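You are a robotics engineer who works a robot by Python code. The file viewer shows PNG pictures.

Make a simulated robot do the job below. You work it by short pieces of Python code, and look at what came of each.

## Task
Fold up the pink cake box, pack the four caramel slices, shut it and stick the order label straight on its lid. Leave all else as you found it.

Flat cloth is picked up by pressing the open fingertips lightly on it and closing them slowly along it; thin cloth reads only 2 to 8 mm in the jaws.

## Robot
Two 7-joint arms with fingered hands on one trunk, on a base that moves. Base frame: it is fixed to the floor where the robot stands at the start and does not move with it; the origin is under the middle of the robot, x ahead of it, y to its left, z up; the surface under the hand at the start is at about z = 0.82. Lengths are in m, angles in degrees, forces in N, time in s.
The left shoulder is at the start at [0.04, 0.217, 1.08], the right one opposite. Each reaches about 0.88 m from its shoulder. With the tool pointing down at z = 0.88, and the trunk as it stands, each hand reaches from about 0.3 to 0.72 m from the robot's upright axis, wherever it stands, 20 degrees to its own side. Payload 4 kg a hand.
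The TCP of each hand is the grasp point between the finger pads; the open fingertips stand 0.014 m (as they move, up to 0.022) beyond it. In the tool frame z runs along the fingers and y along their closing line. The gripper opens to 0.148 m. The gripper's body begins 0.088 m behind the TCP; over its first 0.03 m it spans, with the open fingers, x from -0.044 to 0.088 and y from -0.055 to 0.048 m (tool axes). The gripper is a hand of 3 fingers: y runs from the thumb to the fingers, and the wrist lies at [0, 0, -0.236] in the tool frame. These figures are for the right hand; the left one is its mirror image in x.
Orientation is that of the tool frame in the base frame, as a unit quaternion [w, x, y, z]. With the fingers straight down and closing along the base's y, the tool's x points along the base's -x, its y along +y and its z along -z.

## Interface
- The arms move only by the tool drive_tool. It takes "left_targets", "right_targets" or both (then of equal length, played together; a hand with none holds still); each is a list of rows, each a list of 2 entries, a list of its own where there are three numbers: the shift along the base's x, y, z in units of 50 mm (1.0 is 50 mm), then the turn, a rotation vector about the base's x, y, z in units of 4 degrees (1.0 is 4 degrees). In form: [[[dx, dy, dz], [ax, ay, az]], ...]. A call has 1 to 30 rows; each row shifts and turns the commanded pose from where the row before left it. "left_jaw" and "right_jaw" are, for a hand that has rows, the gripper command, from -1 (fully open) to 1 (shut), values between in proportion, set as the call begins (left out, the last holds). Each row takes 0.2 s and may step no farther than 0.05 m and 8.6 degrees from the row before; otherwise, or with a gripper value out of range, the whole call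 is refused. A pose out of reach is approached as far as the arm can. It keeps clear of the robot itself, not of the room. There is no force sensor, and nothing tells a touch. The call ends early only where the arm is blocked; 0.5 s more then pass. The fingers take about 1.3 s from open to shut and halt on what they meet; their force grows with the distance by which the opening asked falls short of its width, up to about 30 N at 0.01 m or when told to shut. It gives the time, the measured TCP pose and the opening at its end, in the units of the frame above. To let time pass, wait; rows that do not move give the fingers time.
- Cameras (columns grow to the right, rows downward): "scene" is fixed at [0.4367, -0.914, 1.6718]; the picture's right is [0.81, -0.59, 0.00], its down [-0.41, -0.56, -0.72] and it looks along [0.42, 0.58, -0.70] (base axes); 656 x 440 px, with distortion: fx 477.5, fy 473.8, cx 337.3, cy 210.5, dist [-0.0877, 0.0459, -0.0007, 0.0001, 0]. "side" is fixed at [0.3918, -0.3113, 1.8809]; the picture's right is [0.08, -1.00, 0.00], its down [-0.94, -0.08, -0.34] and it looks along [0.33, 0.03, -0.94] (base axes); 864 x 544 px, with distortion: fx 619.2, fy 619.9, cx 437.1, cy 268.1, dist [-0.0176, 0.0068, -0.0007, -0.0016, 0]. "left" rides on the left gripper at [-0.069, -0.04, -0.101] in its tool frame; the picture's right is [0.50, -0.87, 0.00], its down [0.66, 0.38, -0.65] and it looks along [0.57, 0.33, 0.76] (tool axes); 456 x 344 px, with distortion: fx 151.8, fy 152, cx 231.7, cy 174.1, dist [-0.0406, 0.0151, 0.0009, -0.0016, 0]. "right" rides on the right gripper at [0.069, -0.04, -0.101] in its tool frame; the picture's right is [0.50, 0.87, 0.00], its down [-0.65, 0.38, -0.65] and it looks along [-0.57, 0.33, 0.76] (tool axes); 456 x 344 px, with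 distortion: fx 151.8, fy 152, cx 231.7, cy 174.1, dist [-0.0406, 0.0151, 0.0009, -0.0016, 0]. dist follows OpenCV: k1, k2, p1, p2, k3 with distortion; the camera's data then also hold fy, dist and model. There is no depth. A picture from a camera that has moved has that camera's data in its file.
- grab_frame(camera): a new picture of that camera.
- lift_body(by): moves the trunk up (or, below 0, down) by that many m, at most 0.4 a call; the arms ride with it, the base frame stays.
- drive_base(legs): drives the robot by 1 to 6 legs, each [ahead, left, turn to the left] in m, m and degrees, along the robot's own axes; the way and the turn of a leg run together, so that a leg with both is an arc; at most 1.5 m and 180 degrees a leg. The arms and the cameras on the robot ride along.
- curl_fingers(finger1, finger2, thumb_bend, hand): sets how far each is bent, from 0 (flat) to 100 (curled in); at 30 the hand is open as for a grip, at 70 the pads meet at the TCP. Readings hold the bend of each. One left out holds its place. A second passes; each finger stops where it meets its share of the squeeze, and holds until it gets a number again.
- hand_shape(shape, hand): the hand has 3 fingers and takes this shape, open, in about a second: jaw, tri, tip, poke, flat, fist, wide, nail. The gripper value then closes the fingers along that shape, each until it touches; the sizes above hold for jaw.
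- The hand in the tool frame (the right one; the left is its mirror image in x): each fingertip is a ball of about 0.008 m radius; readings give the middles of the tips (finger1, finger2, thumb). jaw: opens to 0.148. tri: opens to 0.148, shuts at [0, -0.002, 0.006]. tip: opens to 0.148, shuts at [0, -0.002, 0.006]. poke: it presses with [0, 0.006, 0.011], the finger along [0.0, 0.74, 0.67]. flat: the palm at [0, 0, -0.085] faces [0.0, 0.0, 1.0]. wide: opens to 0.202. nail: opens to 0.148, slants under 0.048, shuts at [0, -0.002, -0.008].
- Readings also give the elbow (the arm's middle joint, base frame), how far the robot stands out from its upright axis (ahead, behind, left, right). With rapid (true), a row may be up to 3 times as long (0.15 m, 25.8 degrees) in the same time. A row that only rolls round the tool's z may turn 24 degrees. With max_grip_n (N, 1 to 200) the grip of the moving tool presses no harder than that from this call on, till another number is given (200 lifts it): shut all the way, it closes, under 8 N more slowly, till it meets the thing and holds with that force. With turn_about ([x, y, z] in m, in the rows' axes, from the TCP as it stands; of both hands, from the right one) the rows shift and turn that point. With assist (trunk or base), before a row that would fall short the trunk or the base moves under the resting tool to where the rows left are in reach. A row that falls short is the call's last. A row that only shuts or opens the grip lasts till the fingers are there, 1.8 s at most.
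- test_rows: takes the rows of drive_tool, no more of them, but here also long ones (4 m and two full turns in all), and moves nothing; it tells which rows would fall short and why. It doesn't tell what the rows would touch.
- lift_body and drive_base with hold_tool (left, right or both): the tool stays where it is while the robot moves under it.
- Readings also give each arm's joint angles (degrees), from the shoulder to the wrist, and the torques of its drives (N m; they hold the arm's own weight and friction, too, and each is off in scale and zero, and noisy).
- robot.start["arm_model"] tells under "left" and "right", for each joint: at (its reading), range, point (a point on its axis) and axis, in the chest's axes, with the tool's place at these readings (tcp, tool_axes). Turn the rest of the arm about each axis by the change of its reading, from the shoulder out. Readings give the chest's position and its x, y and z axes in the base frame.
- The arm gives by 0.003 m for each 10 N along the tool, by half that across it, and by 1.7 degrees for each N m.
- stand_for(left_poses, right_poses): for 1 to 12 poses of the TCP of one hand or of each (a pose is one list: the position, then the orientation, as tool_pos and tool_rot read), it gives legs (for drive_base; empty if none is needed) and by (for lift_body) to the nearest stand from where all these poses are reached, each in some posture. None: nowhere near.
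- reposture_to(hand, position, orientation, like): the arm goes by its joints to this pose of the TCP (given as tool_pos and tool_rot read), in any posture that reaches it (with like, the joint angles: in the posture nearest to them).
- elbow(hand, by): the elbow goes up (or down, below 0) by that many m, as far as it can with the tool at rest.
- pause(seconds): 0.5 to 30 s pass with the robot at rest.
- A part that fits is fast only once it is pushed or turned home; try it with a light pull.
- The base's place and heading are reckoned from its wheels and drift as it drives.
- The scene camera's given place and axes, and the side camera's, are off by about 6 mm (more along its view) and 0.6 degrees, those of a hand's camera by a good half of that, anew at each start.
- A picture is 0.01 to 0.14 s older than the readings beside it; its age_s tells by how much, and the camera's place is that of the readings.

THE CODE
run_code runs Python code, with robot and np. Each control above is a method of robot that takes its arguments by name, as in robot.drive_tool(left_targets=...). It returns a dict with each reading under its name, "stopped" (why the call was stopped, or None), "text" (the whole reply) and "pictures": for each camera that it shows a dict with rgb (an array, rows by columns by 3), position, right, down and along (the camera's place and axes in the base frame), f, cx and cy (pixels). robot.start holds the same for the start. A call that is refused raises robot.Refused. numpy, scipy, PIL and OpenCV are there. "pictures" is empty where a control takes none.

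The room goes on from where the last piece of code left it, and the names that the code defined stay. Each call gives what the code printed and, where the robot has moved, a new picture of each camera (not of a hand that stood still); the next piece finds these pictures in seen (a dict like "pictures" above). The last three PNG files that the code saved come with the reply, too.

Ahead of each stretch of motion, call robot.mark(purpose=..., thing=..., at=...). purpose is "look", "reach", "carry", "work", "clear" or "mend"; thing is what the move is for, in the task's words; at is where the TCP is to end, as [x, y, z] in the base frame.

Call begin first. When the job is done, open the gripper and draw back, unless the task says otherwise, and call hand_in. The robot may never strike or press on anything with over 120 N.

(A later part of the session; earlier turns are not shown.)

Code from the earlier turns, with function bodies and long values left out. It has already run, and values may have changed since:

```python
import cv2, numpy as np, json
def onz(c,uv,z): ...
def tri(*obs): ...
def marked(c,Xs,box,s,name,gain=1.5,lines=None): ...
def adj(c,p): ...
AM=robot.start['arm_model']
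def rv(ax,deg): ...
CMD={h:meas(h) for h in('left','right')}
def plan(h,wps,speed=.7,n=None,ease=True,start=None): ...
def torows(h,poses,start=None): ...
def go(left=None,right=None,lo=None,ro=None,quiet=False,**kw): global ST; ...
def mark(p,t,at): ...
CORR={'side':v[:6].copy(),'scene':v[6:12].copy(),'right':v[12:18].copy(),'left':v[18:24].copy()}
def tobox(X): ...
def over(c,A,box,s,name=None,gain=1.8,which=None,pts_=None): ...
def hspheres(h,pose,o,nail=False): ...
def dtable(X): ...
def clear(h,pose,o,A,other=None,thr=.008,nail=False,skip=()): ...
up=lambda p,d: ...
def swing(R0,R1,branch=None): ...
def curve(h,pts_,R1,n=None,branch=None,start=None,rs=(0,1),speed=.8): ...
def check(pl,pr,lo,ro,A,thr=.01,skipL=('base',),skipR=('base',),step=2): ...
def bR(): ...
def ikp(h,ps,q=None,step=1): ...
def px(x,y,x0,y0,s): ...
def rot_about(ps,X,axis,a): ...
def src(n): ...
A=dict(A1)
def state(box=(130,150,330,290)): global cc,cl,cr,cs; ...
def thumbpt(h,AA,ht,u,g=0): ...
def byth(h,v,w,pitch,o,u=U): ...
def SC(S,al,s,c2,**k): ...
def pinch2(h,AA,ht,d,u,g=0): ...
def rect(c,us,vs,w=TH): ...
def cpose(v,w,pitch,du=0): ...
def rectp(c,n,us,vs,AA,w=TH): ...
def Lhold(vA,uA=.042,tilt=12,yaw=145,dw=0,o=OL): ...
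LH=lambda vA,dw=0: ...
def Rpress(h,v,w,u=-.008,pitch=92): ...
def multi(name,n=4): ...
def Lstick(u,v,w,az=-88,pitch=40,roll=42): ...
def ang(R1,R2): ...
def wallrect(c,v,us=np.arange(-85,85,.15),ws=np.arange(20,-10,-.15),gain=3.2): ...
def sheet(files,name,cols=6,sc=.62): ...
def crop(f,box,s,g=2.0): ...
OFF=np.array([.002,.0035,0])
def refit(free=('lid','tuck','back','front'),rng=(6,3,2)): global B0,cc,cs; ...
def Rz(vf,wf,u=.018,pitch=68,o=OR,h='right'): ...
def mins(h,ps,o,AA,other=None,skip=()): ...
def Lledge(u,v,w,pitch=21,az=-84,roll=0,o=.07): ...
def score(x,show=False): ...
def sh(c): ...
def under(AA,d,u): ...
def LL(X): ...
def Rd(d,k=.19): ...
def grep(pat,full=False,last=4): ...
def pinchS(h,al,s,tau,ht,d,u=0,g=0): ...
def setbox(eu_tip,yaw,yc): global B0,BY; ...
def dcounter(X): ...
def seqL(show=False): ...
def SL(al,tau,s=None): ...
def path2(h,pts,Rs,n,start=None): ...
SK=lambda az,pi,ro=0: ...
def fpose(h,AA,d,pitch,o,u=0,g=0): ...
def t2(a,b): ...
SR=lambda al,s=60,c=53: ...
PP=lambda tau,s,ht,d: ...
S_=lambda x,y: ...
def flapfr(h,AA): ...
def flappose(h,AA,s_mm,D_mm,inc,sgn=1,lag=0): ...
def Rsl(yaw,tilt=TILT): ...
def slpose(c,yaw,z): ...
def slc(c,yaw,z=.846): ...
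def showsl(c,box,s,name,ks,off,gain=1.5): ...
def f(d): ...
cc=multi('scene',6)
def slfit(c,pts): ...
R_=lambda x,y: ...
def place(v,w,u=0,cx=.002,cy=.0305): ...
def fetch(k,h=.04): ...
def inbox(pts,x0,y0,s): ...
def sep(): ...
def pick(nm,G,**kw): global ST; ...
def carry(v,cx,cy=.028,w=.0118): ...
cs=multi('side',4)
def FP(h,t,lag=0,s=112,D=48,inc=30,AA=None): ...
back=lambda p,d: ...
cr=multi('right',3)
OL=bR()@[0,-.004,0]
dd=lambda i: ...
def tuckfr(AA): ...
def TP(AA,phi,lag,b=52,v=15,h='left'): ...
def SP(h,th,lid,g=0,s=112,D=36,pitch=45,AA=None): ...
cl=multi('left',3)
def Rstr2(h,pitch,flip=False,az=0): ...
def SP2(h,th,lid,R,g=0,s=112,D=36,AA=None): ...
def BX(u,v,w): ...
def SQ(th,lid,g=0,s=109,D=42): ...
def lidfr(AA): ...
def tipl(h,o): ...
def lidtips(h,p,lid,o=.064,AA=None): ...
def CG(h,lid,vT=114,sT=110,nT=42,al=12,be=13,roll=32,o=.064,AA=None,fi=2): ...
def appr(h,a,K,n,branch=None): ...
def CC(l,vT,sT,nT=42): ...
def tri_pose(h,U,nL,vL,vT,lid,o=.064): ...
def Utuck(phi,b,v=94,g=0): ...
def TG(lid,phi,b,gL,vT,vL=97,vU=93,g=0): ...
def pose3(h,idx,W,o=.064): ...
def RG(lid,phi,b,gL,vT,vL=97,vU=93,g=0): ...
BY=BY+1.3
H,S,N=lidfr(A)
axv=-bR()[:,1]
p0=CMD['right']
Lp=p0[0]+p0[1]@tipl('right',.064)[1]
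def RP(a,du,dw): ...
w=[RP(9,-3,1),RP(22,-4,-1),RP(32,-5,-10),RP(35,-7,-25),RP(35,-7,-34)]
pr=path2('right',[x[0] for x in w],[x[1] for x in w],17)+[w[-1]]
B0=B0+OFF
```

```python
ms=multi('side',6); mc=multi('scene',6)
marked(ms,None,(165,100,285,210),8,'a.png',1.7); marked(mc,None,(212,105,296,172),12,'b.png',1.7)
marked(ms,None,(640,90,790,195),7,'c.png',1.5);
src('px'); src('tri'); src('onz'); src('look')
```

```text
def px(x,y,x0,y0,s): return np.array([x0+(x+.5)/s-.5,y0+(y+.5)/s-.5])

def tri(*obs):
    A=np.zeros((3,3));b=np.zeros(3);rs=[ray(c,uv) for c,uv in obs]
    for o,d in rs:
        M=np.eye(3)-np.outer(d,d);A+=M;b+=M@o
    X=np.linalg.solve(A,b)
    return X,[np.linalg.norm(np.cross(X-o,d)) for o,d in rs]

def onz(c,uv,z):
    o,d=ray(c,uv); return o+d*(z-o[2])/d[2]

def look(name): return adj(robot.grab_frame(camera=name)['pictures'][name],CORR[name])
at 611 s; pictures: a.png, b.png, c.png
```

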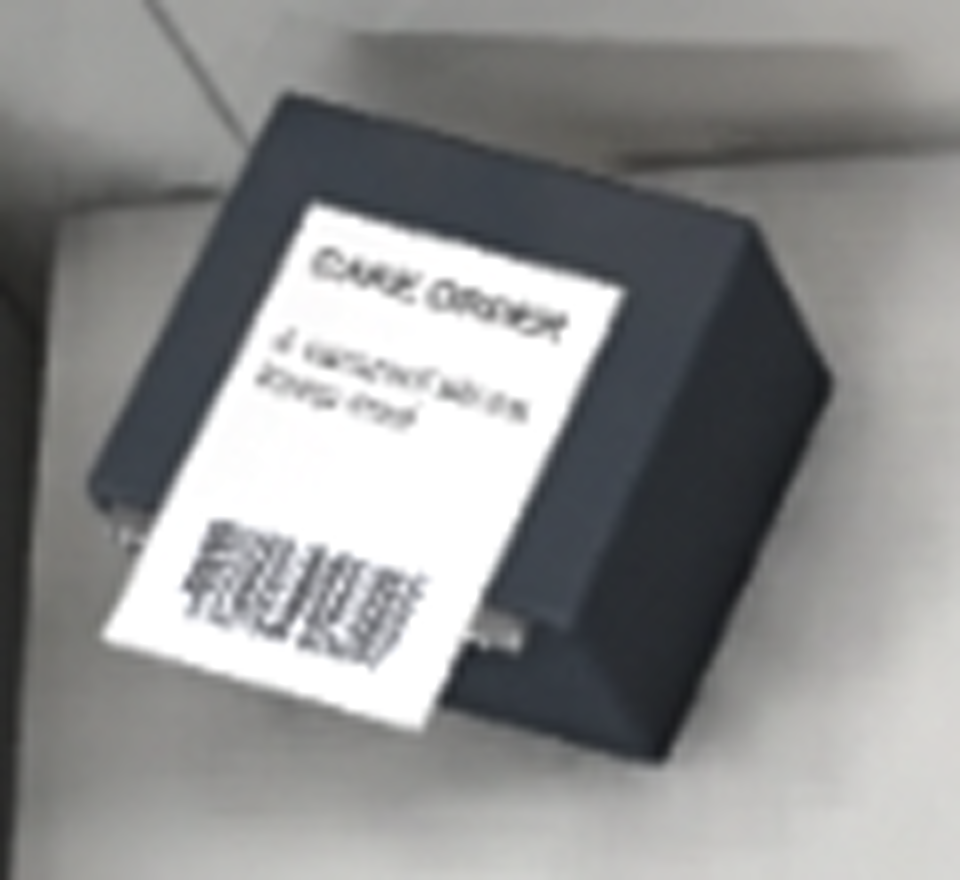

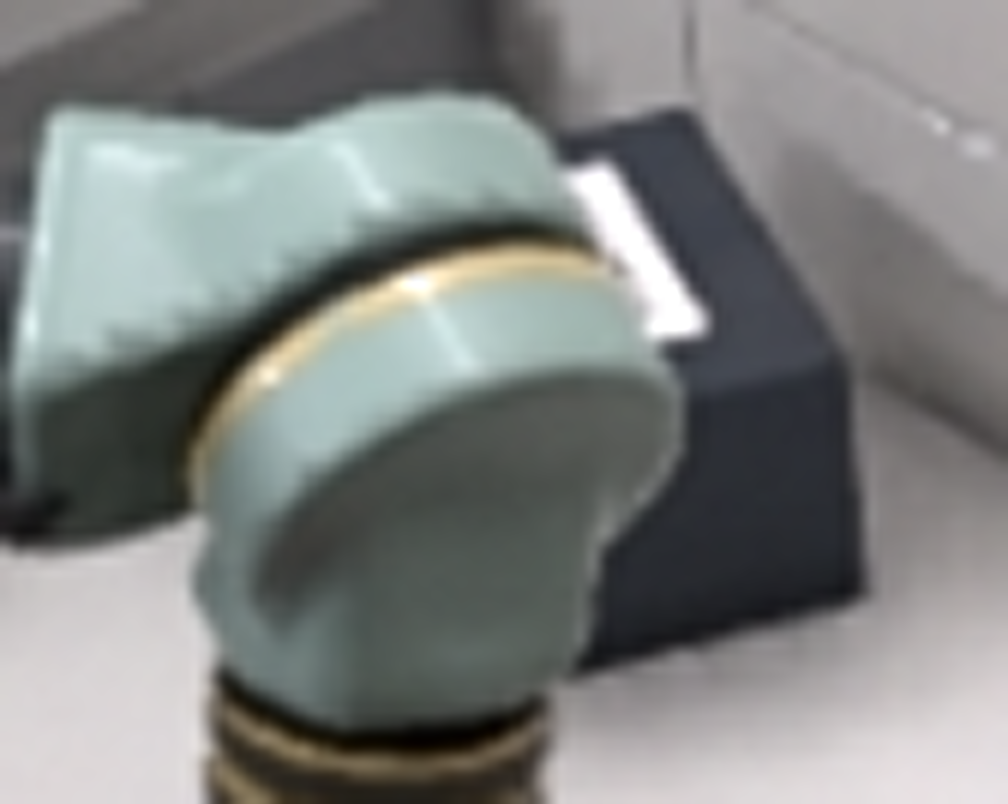

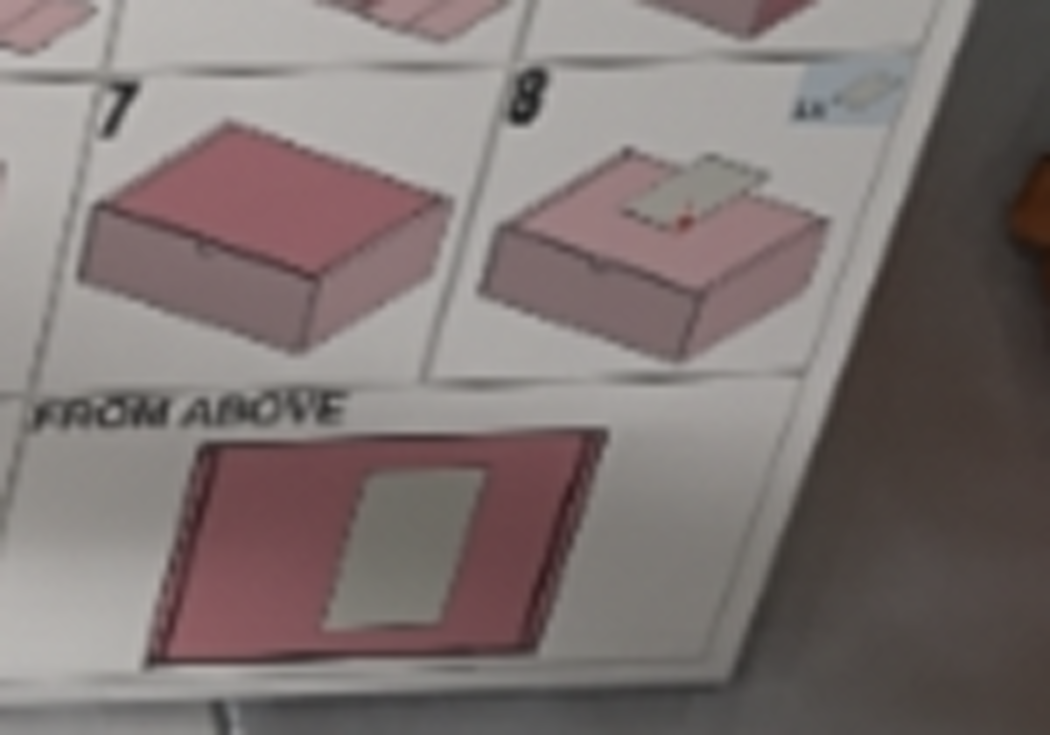

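```python
Hh=cv2.getPerspectiveTransform(np.float32([[203,445],[608,430],[540,652],[148,665]]),np.float32([[80,123],[80,-123],[-80,-123],[-80,123]]))
print(cv2.perspectiveTransform(np.float32([[[368,472],[492,465],[441,623],[322,630]]]),Hh).round(1))
c0=adj(robot.start['pictures']['scene'],CORR['scene'])
marked(c0,None,(212,105,296,172),12,'b.png',1.4)
def quadfit(c,guess,n=12):
    g=c['rgb'].astype(float).mean(2) if c['rgb'].ndim==3 else c['rgb']
    from scipy.ndimage import map_coordinates
    Ls=[]; guess=np.array(guess,float); cen=guess.mean(0)
    for i in range(4):
        a,b=guess[i],guess[(i+1)%4]; d=(b-a)/np.linalg.norm(b-a); nn=np.array([d[1],-d[0]]); nn*=np.sign(nn@(a-cen)); P=[]
        for t in np.linspace(.12,.88,n):
            p=a+t*(b-a); ts=np.linspace(-2,2,41); q=p+ts[:,None]*nn; v=map_coordinates(g,[q[:,1],q[:,0]],order=3); dv=np.clip(-np.gradient(v),0,None)**2
            P.append(p+nn*(ts@dv)/dv.sum())
        P=np.array(P); m=P.mean(0); dd=np.linalg.svd(P-m)[2][0]; Ls.append((m,dd))
    out=[]
    for i in range(4):
        (m1,d1),(m2,d2)=Ls[i-1],Ls[i]; t=np.linalg.solve(np.c_[d1,-d2],m2-m1); out.append(m1+t[0]*d1)
    return np.array(out)
gs=[px(x,y,165,100,8) for x,y in((311,202),(626,290),(424,732),(102,638))]
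gc=[px(x,y,100,110,4) for x,y in((651,35),(684,94),(526,128),(499,69))]
qs=quadfit(ms,gs); qc=quadfit(c0,gc); print(qs.round(2),qc.round(2))
LB=[]
for a,b in zip(qs,qc): X,r=tri((ms,a),(c0,b)); LB.append(X); print(X.round(4),np.round(r,4))
LB=np.array(LB); print([np.linalg.norm(LB[i]-LB[(i+1)%4]).round(4) for i in range(4)])
for z in(.895,.899):
    P=np.array([onz(ms,a,z) for a in qs]); d=(P[0]-P[3]+P[1]-P[2]); e=(P[0]-P[1]+P[3]-P[2]); print(z,P.round(4).tolist(),np.degrees(np.arctan2(d[1],d[0])),np.degrees(np.arctan2(e[1],e[0]))-90,np.linalg.norm(d)/2,np.linalg.norm(e)/2)
print('disp top',[onz(ms,px(x,y,165,100,8),.896).round(4) for x,y in((287,92),(752,222),(572,628),(86,490))])
print('disp bot',[onz(ms,px(x,y,165,100,8),.819).round(4) for x,y in((835,380),(664,765))])
```

```text
[[[ 56.4  16.8]
  [ 58.2 -58.4]
  [-55.8 -55.3]
  [-58.   18.5]]]
[[203.49 125.  ]
 [242.54 135.64]
 [217.11 190.83]
 [177.01 179.32]] [[262.12 117.91]
 [270.8  132.09]
 [230.47 141.79]
 [223.59 127.43]]
[0.9598 0.1618 0.8962] [0.0004 0.0004]
[0.9453 0.0881 0.8938] [0.0004 0.0004]
[0.8322 0.1112 0.8958] [0.0006 0.0006]
[0.8487 0.1862 0.8949] [0.0006 0.0006]
[np.float64(0.0752), np.float64(0.1154), np.float64(0.0769), np.float64(0.1138)]
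0.895 [[0.961, 0.1624, 0.895], [0.9451, 0.0877, 0.895], [0.8331, 0.1115, 0.895], [0.8492, 0.1863, 0.895]] -12.033054954103182 -12.068654621593723 0.11434715262832079 0.07643181396455186
0.899 [[0.9586, 0.1605, 0.899], [0.9428, 0.0861, 0.899], [0.8313, 0.1098, 0.899], [0.8474, 0.1842, 0.899]] -12.033054954103147 -12.068654621593723 0.1138788436288051 0.07611878731276231
disp top [array([0.9887, 0.1736, 0.896 ]), array([0.9639, 0.0616, 0.896 ]), array([0.8598, 0.0828, 0.896 ]), array([0.8844, 0.1968, 0.896 ])]
disp bot [array([0.9676, 0.0633, 0.819 ]), array([0.8634, 0.0856, 0.819 ])]
at 611 s; pictures: b.png
```

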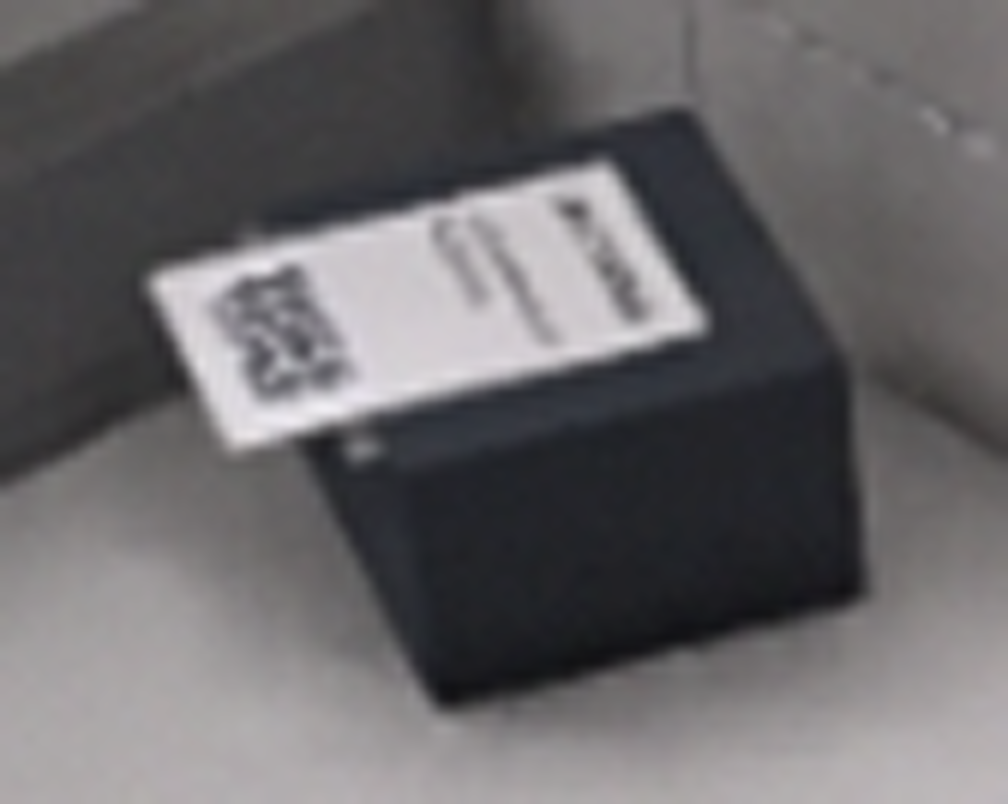

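```python
A.update(back=88.5,lid=91.5)
LZ=.8955; LAZ=-12.05; LE=np.array([.8411,.1489,LZ])+OFF*[1,1,0] if len(OFF)==3 else None
print(OFF,OL,LE)
def Rp(az,pitch,roll=0):
    a,p=np.radians(az),np.radians(pitch); z=np.array([np.cos(a)*np.cos(p),np.sin(a)*np.cos(p),-np.sin(p)]); y=-np.array([np.cos(a)*np.sin(p),np.sin(a)*np.sin(p),np.cos(p)])
    return np.c_[np.cross(y,z),y,z]@rv([0,0,1],roll)
ld=np.array([np.cos(np.radians(LAZ)),np.sin(np.radians(LAZ)),0])
def pinchpose(X,R): return (X-R@[0,-.002,.006]+OL,R)
for daz,p1,p2 in((0,22,35),(-12,28,40),(0,30,44),(-20,30,44)):
    Pk=pinchpose(LE+ld*.012,Rp(LAZ+daz,p1)); Pl=pinchpose(BX(-45,-19.5,100),Rp(BY+daz,p2))
    S,r,l=hspheres('left',Pk,.03); print(daz,p1,p2,'counter %.3f table %.3f'%((dcounter(S)-r).min(),(dtable(S)-r).min()),'wrist',(Pl[0]-.236*Pl[1][:,2]).round(3))
    ps=[up(CMD['left'],(0,0,.08)),back(Pk,.05),Pk,up(Pk,(-.03,0,.06)),up(Pl,(0,0,.05)),Pl]
    print('  ',robot.test_rows(left_targets=torows('left',ps))['text'].split('\n')[0])
    print('  ',clear('left',(Pl[0]-OL,Pl[1]),0,A,None,.012))
```

```text
[0.002  0.0035 0.    ] [ 0.00123872 -0.00380336  0.        ] [0.8431 0.1524 0.8955]
0 22 35 counter 0.038 table 0.053 wrist [ 0.365 -0.289  1.056]
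   left hand would fall short: row 5, 6 (row 5: joint 5 at its end (1 is at the shoulder); short by 0.383 m and 27.0 degrees; another posture of the arm reaches the last pose; with assist the robot looks for a place from which the rows are in reach)
   lid:f0m 9,f0d 8,f1m 9,f1d 8 | tuck:f0m 10,f1m 10
-12 28 40 counter 0.039 table 0.056 wrist [ 0.369 -0.247  1.073]
   left hand would fall short: row 5 (row 5: joint 5 at its end (1 is at the shoulder); short by 0.217 m and 15.0 degrees; another posture of the arm reaches the last pose; with assist the robot looks for a place from which the rows are in reach)
   lid:f0m 11,f0d 8,f1m 11,f1d 8 | tuck:f1m 11,f1d 12
0 30 44 counter 0.056 table 0.056 wrist [ 0.388 -0.281  1.086]
   every row is in reach
   lid:f0d 9,f1d 9
-20 30 44 counter 0.034 table 0.056 wrist [ 0.379 -0.221  1.086]
   every row is in reach
   lid:f0d 9,f1d 9
at 611 s; pictures: scene, side
```

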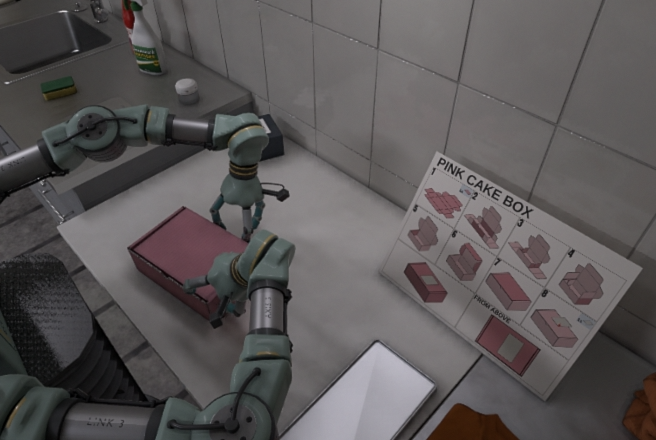

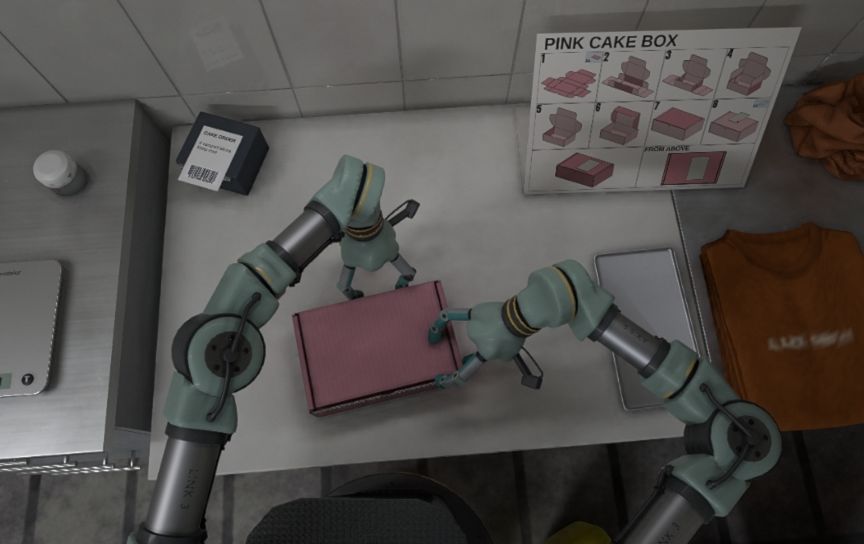

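```python
def route(daz,p1,p2,branch):
    Pk=pinchpose(LE+ld*.012,Rp(LAZ+daz,p1)); Pl=pinchpose(BX(-45,-19.5,97),Rp(BY+daz,p2))
    pre=(Pk[0]-ld*.045+[0,0,.004],Pk[1]); c=CMD['left']
    a=curve('left',[up(c,(.012,.015,.05))[0],np.array([.735,-.04,.975]),np.array([.755,.12,.935]),pre[0]],pre[1],branch=branch,rs=(.06,.95))
    b=plan('left',[Pk],n=4,start=pre)
    lift=(Pk[0]-ld*.03+[0,0,.06],Rp(LAZ+daz,p1+4))
    d=plan('left',[lift],n=5,start=Pk)
    e=curve('left',[np.array([.70,-.02,.99]),up(Pl,(0,0,.05))[0]],Pl[1],start=lift)
    f=plan('left',[Pl,up(back(Pl,.03),(-.005,0,0)),up(back(Pl,.04),(0,.06,.05))],n=9,start=e[-1])
    return a,b,d,e,f
print(AM['left']['range'])
for daz,p1,p2,br in((0,30,44,1),(0,30,44,-1),(-15,30,44,1),(-15,30,44,-1)):
    segs=route(daz,p1,p2,br); ps=sum(segs,[]); q=ikp('left',ps); print(daz,br,swing(CMD['left'][1],segs[0][-1][1],br)[1:],[len(s) for s in segs],'maxerr',max(e for _,e in q))
    k=np.cumsum([len(s) for s in segs])
    for i in [k[0]//2,k[1]-1,(k[2]+k[3])//2,k[3]-1,k[3]+3,k[4]-1]: print('    ',q[i])
```

```text
[[-66.0, 170.0], [-23.0, 147.0], [-147.0, 147.0], [2.0, 144.0], [-164.0, 164.0], [-164.0, 164.0], [-172.0, 172.0]]
0 1 (np.float64(272.55089970642234), np.float64(72.48823723288453)) [47, 4, 5, 15, 9] maxerr 0.4772
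     (array([ 121.,   31., -122.,   89.,  -90.,   63., -170.]), np.float64(0.1392))
     (array([ 113.,   36., -145.,   80., -162.,    8., -170.]), np.float64(0.3062))
     (array([ 159.,  -10., -145.,  130., -162.,   19., -170.]), np.float64(0.2353))
     (array([ 168.,  -21., -145.,  121., -162.,  -11., -121.]), np.float64(0.134))
     (array([ 168.,  -21., -145.,  126., -161.,   -2., -126.]), np.float64(0.1373))
     (array([ 168.,  -21., -142.,  133., -162.,  -13., -120.]), np.float64(0.1616))
0 -1 (np.float64(-87.44910029357767), np.float64(72.48823723288453)) [19, 4, 5, 15, 9] maxerr 0.0002
     (array([ 121.,   32., -122.,   89.,  -91.,   62.,  -26.]), np.float64(0.0))
     (array([  96.,   48., -114.,   79., -126.,   19.,   40.]), np.float64(0.0))
     (array([ 121.,   32., -117.,  125., -150.,   82.,   79.]), np.float64(0.0))
     (array([ 123.,   -7., -105.,  123., -138.,  113.,  104.]), np.float64(0.0))
     (array([ 120.,  -11., -108.,  125., -142.,  115.,  110.]), np.float64(0.0))
     (array([ 127.,   -1.,  -99.,  135., -135.,  118.,  107.]), np.float64(0.0002))
-15 1 (np.float64(289.31067115388885), np.float64(70.54939332905212)) [49, 4, 5, 15, 9] maxerr 0.5804
     (array([ 113.,   35., -110.,   85.,  -90.,   70., -170.]), np.float64(0.195))
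     (array([ 84.,  48., -93.,  65., -68.,  30., -42.]), np.float64(0.0))
     (array([ 119.,   41., -115.,  125., -145.,   67.,   66.]), np.float64(0.0))
     (array([ 122.,   -0., -105.,  131., -144.,  106.,   99.]), np.float64(0.0))
     (array([ 119.,   -5., -108.,  134., -149.,  109.,  105.]), np.float64(0.0))
     (array([ 127.,    7.,  -99.,  142., -140.,  110.,  102.]), np.float64(0.0151))
-15 -1 (np.float64(-70.68932884611118), np.float64(70.54939332905212)) [18, 4, 5, 15, 9] maxerr 0.0156
     (array([ 116.,   39., -117.,   86.,  -84.,   61.,  -41.]), np.float64(0.0))
     (array([ 86.,  48., -96.,  65., -65.,  29., -44.]), np.float64(0.0))
     (array([ 122.,   40., -119.,  125., -144.,   64.,   69.]), np.float64(0.0))
     (array([ 125.,   -1., -107.,  131., -142.,  102.,  102.]), np.float64(0.0))
     (array([ 121.,   -5., -110.,  134., -147.,  105.,  109.]), np.float64(0.0))
     (array([ 130.,    6., -102.,  142., -138.,  106.,  105.]), np.float64(0.0156))
at 611 s; pictures: none, as the robot has not moved
```

```python
Pk=pinchpose(LE+ld*.0155,Rp(LAZ,25))
pre=(Pk[0]-ld*.045+[0,0,.002],Pk[1]); c=CMD['left']
pl=curve('left',[up(c,(.012,.015,.05))[0],np.array([.735,-.04,.975]),np.array([.755,.12,.935]),pre[0]],pre[1],branch=-1,rs=(.08,.95))
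zr=bR()@np.array([-.12,.36,-.925]); zr/=np.linalg.norm(zr)
R0=CMD['right'][1]; ax=np.cross(R0[:,2],zr); RW=rv(ax,np.degrees(np.arcsin(np.linalg.norm(ax))))@R0
print('fingers dir',(tipl('right',.064)@RW.T@bR()*1000).round(0))
pr=curve('right',[up(CMD['right'],(.002,-.006,.03))[0],BX(25,-150,140)],RW,n=11,rs=(.15,1))
check([(p-OL,R) for p,R in pl],pr,.05,.064,A,thr=.006,step=1)
print(min((dcounter(hspheres('left',p,.05)[0])-hspheres('left',p,.05)[1]).min() for p in pl+[Pk]),len(pl))
t=robot.test_rows(left_targets=torows('left',pl+[Pk]),right_targets=torows('right',pr+[pr[-1]]*(len(pl)+1-len(pr))))['text']; print(t)
print(ikp('left',pl+[Pk])[-8:])
```

```text
fingers dir [[-32.  24.   7.]
 [ 36.  18.  -4.]
 [ -6. -35. -19.]]
0 L[ back:f1m 6,f1d 6,f2m 4,f2d 3 | lid:f1m 6,f1d 6,f2m 4,f2d 3 ] R[ lid:f1d 4 ]
0.037596159806644255 20
every row is in reach
left fingertips at the last pose, as now bent (base frame): [[0.856, 0.18, 0.876], [0.841, 0.112, 0.875], [0.874, 0.141, 0.93]]
right fingertips at the last pose, as now bent (base frame): [[0.622, -0.313, 0.967], [0.685, -0.298, 0.957], [0.665, -0.361, 0.941]]
[(array([ 117.,   51., -124.,   99., -110.,   43.,    1.]), np.float64(0.0)), (array([ 114.,   54., -123.,   99., -116.,   38.,   10.]), np.float64(0.0001)), (array([ 110.,   56., -120.,   99., -124.,   34.,   21.]), np.float64(0.0001)), (array([ 104.,   58., -116.,   98., -132.,   30.,   31.]), np.float64(0.0001)), (array([  96.,   58., -109.,   96., -141.,   27.,   42.]), np.float64(0.0001)), (array([  88.,   58., -101.,   94., -151.,   25.,   52.]), np.float64(0.0001)), (array([  87.,   57., -101.,   90., -150.,   23.,   52.]), np.float64(0.0)), (array([  89.,   49., -105.,   79., -142.,   18.,   50.]), np.float64(0.0))]
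at 611 s; pictures: scene, side
```

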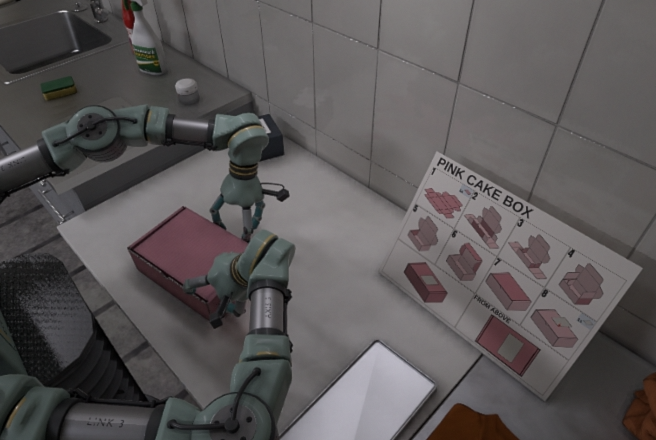

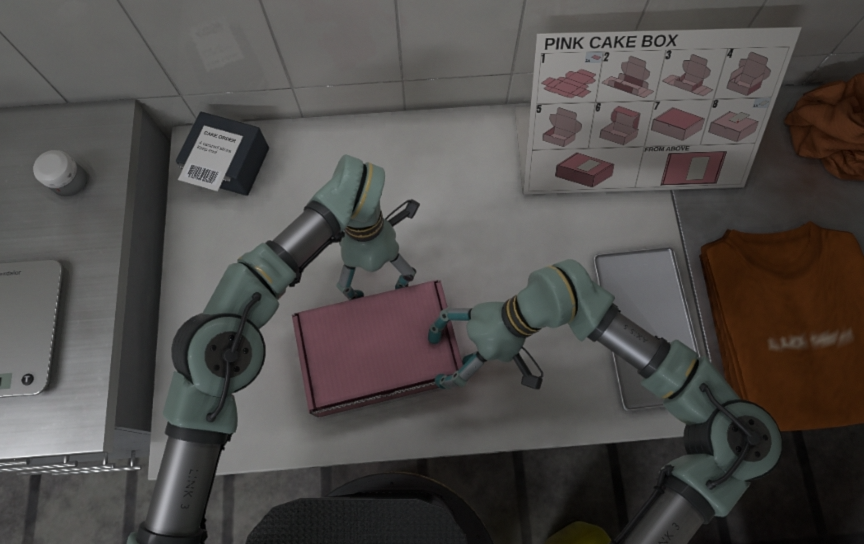

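```python
mark('reach','order label',pre[0])
go(pl,pr,lo=.044)
state()
B0=B0-OFF
over(cs,A,(270,260,490,430),4,'a.png',1.5)
B0=B0+OFF
marked(cc,None,(110,190,280,340),6,'b.png',1.6)
Lc=np.array([onz(ms,a,.895) for a in qs])
marked(cl,Lc+OFF+OL,(100,0,400,260),3,'c.png',1.3);
```

```text
left pos [0.8066 0.1545 0.8977] err [-2.7 -1.6 -0.5] ang 0.1 open 0.0439 bend [58.0, 58.0, 58.0] q [86.6, 57.7, -99.7, 92.5, -150.7, 24.7, 51.6] 
   tips [[-0.0259, 0.0153, 0.0065], [0.0251, 0.0156, 0.0064], [-0.0004, -0.0302, 0.0062]] tq [14.2, 1.28, 7.35, 1.75, -0.08, -0.51, -0.07]
right pos [ 0.6594 -0.3248  0.9599] err [-0.8  0.5  0.9] ang 0.2 open 0.0638 bend [53.0, 52.0, 53.0] q [105.3, 35.2, -97.8, 80.8, -89.9, 106.2, 94.3] 
   tips [[0.0342, 0.0196, 0.0058], [-0.0355, 0.0199, 0.0058], [-0.0004, -0.039, 0.0065]] tq [14.33, -1.17, 4.02, -0.46, 0.35, 0.11, 0.02]
L [[326.0, 283.1, 62.1], [300.1, 239.1, 61.8], [329.5, 251.5, 103.5]] [58.0, 58.0, 58.0]
R [[-7.4, -126.3, 147.8], [61.2, -131.5, 136.7], [18.9, -183.2, 121.3]] [53.0, 52.0, 53.0]
at 616 s; pictures: scene, right, left, side, a.png, b.png, c.png
```

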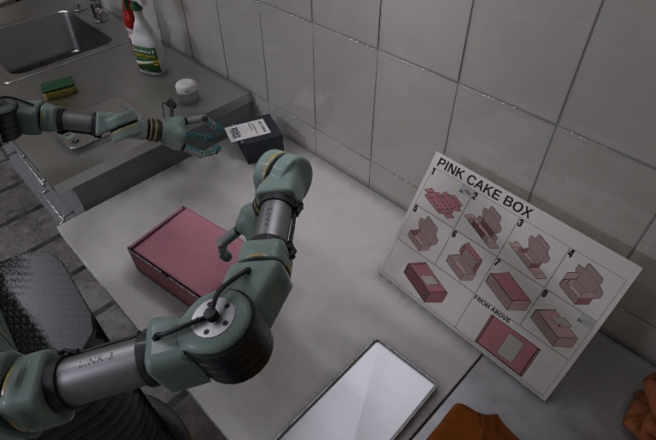

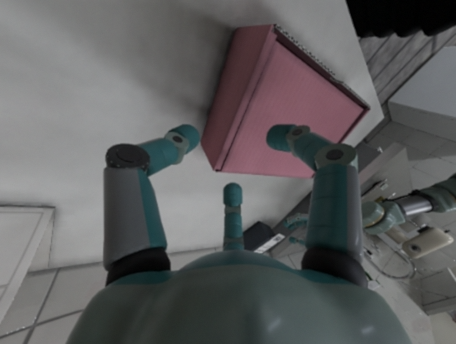

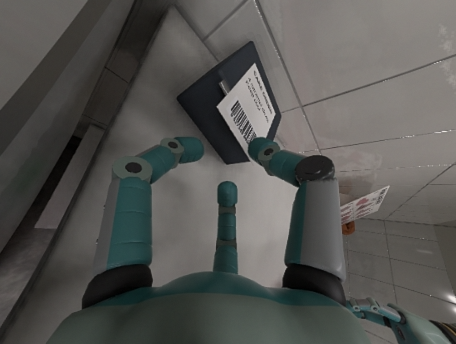

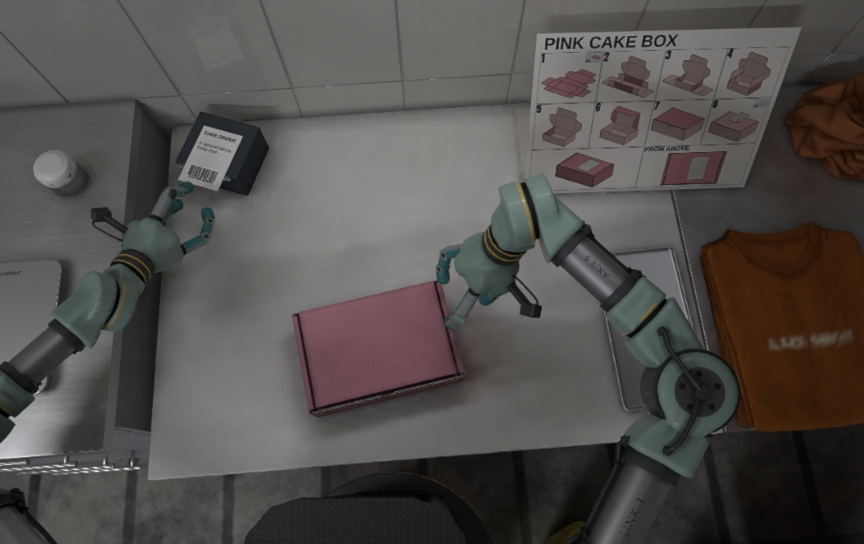

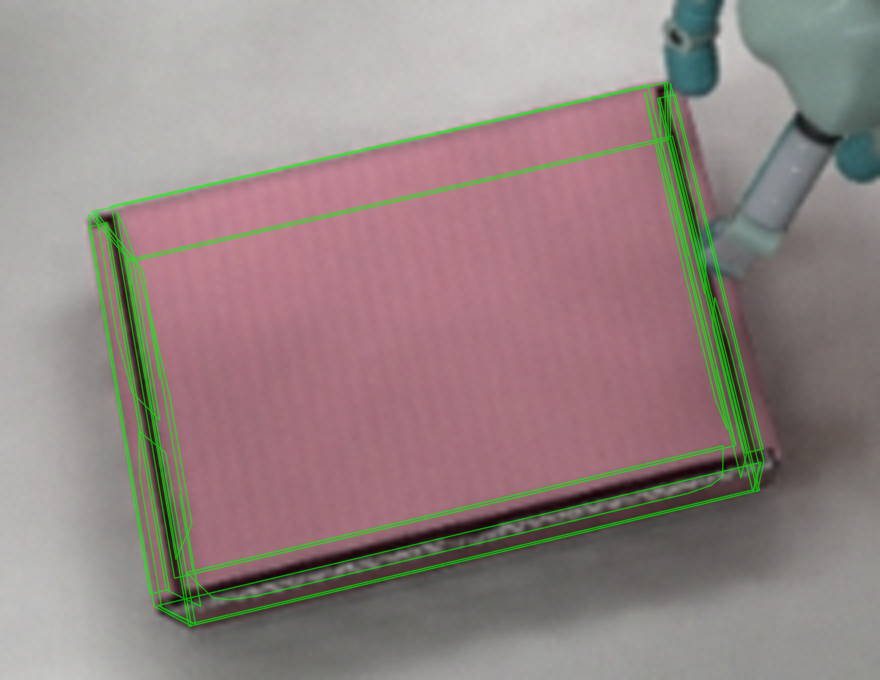

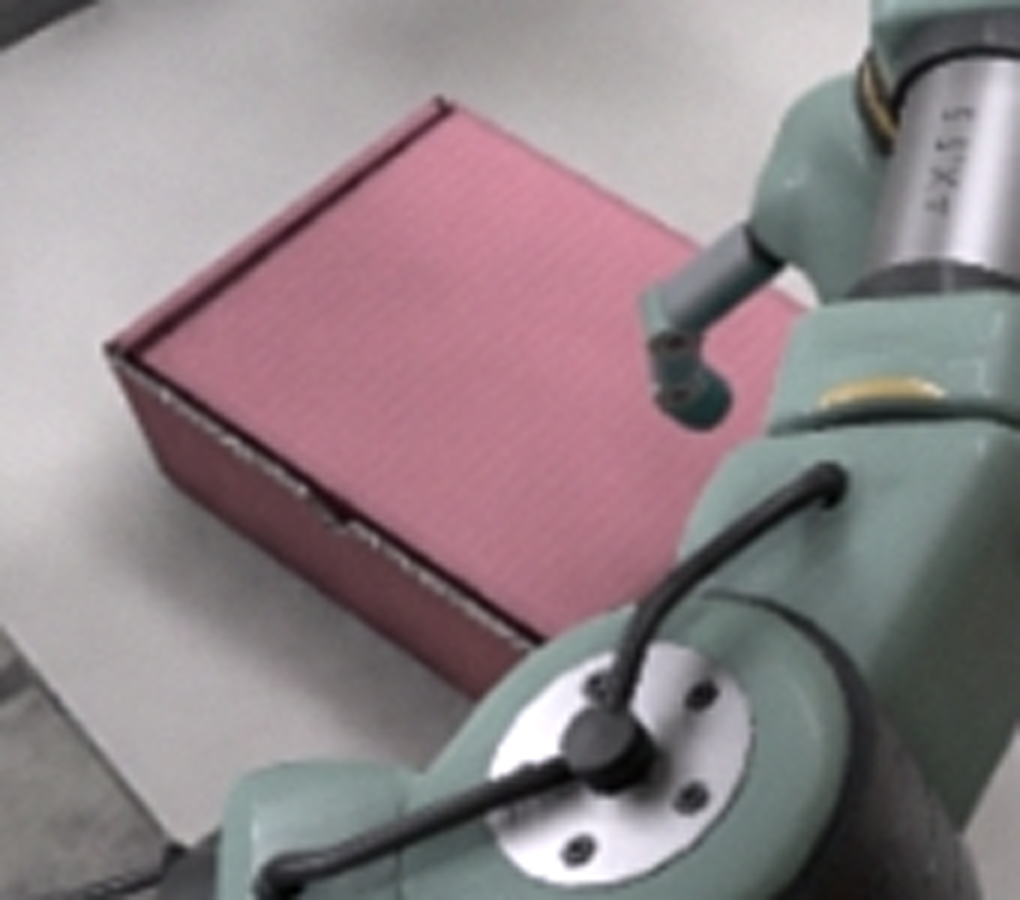

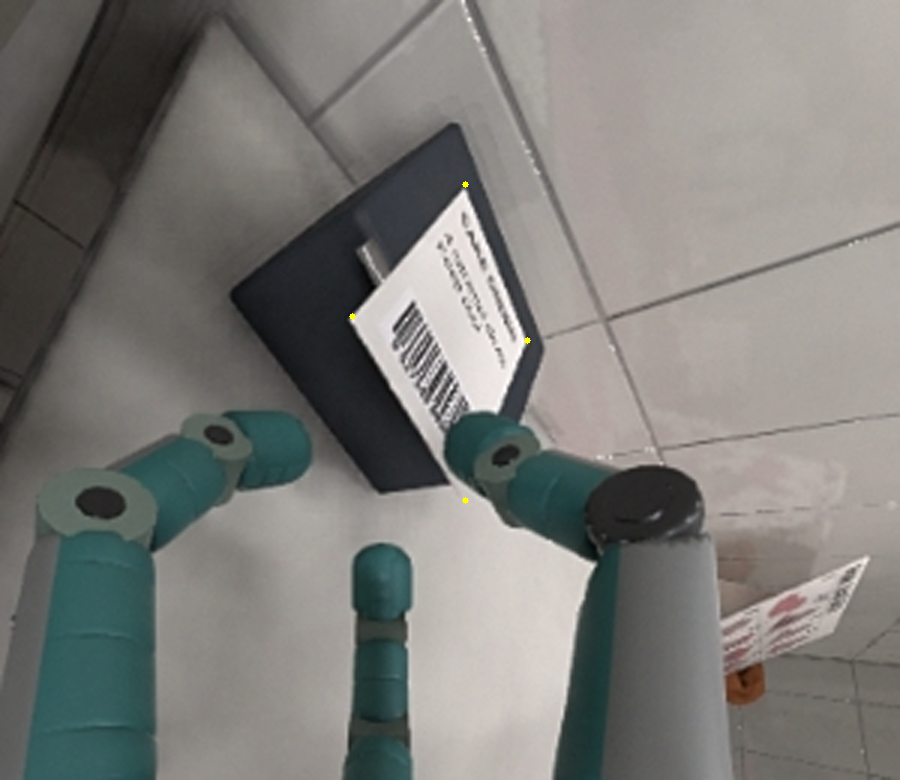

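```python
Pk2=(Pk[0]+ld*.0015,Pk[1])
mark('reach','order label',Pk2[0])
go(plan('left',[Pk2],n=5),quiet=True)
go([Pk2],None,lo=0,max_grip_n=10)
state()
marked(cl,None,(130,30,350,230),4,'c.png',1.3); marked(cs,None,(150,100,285,240),6,'a.png',1.6); marked(cc,None,(180,100,296,180),8,'b.png',1.6);
```

```text
left pos [0.8526 0.1458 0.8961] err [-2.2 -0.6 -0.1] ang 0.1 open 0.0005 bend [70.0, 70.0, 69.0] q [88.0, 50.2, -102.2, 81.2, -142.4, 20.0, 47.8] 
   tips [[-0.0072, 0.0041, 0.0062], [0.006, 0.0042, 0.0062], [0.0001, -0.0105, 0.0062]] tq [15.77, 1.31, 6.24, 1.03, 0.19, -0.48, -0.06]
L [[361.4, 242.1, 70.8], [354.7, 230.7, 70.7], [363.1, 232.7, 84.0]] [70.0, 70.0, 69.0]
R [[-7.3, -126.7, 147.6], [61.3, -131.8, 136.5], [19.0, -183.6, 121.1]] [53.0, 52.0, 53.0]
at 620 s; pictures: scene, left, side, c.png, a.png, b.png
```

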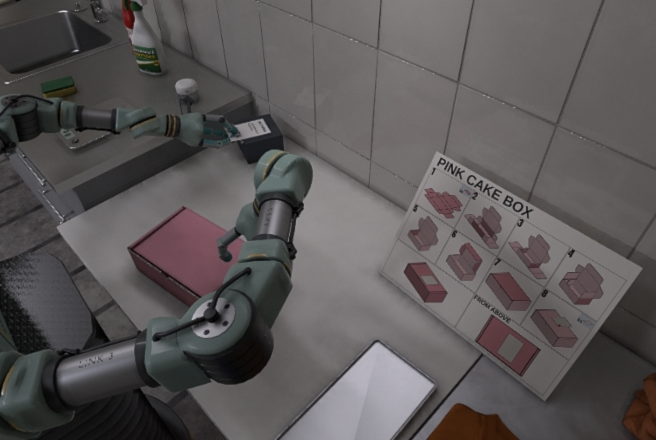

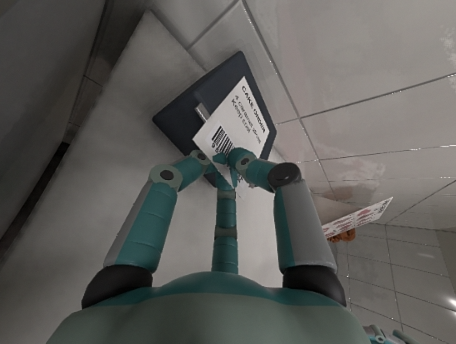

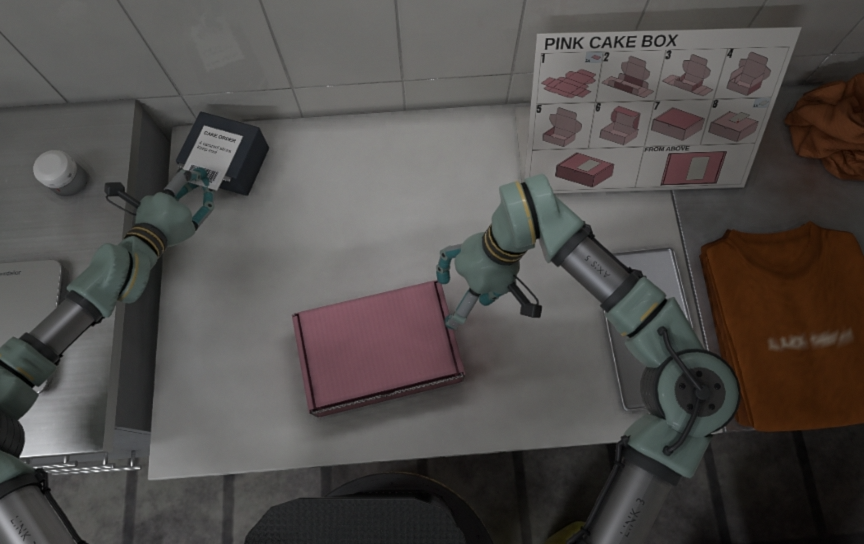

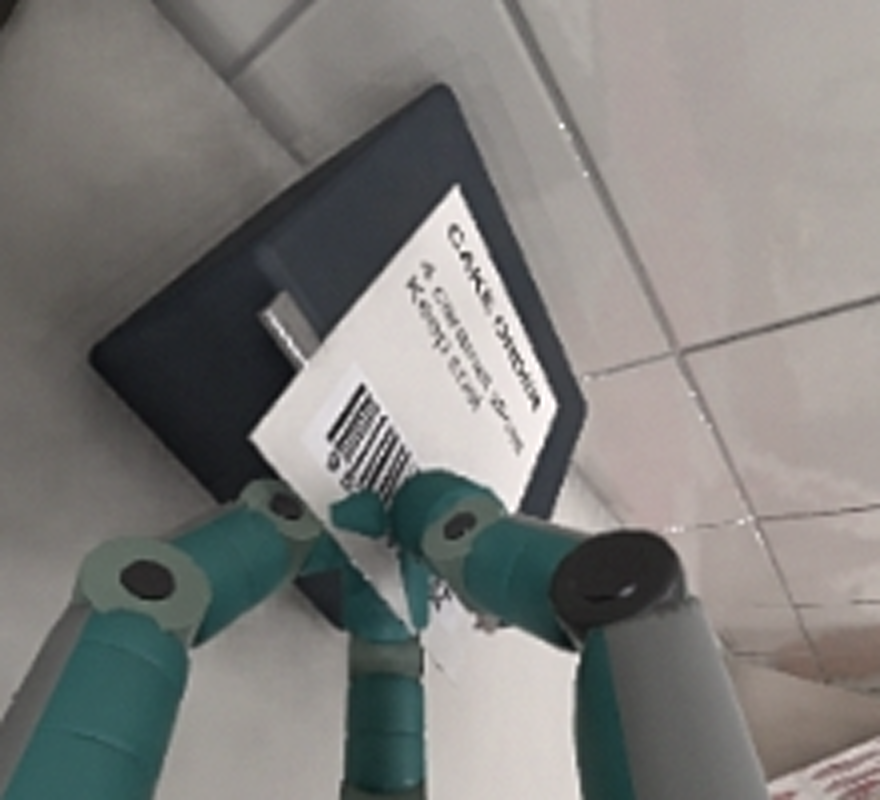

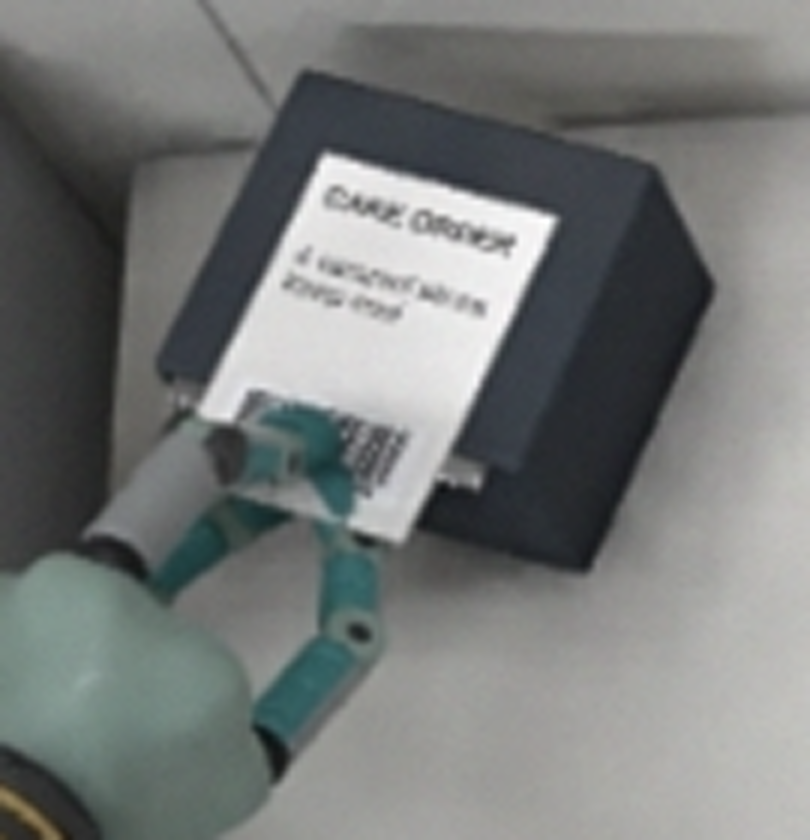

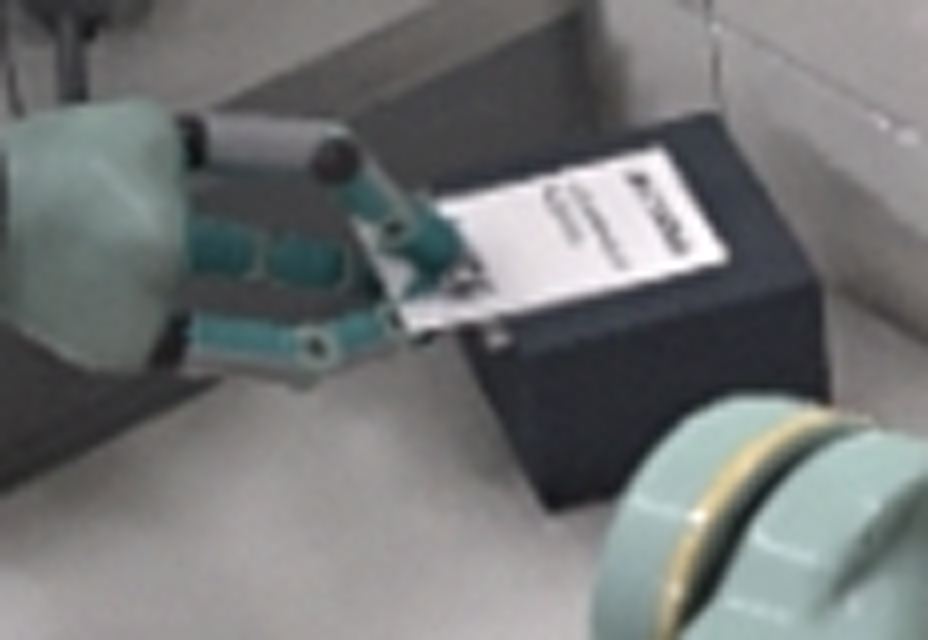

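```python
p=CMD['left']
tgt=(p[0]+[0,0,.03]-ld*.003,p[1])
mark('carry','order label',tgt[0])
go(plan('left',[tgt],n=6))
state()
marked(cl,None,(130,30,350,230),4,'c.png',1.3); marked(cs,None,(150,100,285,240),6,'a.png',1.6); marked(cc,None,(180,95,296,175),8,'b.png',1.6);
```

```text
left pos [0.8512 0.1454 0.9247] err [-0.7 -1.6 -1.5] ang 0.1 open 0.0002 bend [71.0, 71.0, 70.0] q [93.5, 50.7, -105.9, 82.9, -138.4, 21.2, 46.2] 
   tips [[-0.0058, 0.0032, 0.0047], [0.0053, 0.0031, 0.0059], [-0.0006, -0.0087, 0.0058]] tq [16.63, 1.0, 6.93, 1.01, 0.15, -0.77, -0.13]
L [[358.4, 241.4, 100.8], [353.8, 231.3, 100.4], [361.0, 233.9, 111.1]] [71.0, 71.0, 70.0]
R [[-7.5, -126.5, 147.7], [61.1, -131.7, 136.6], [18.8, -183.4, 121.2]] [53.0, 52.0, 53.0]
at 621 s; pictures: scene, left, side, c.png, a.png, b.png
```

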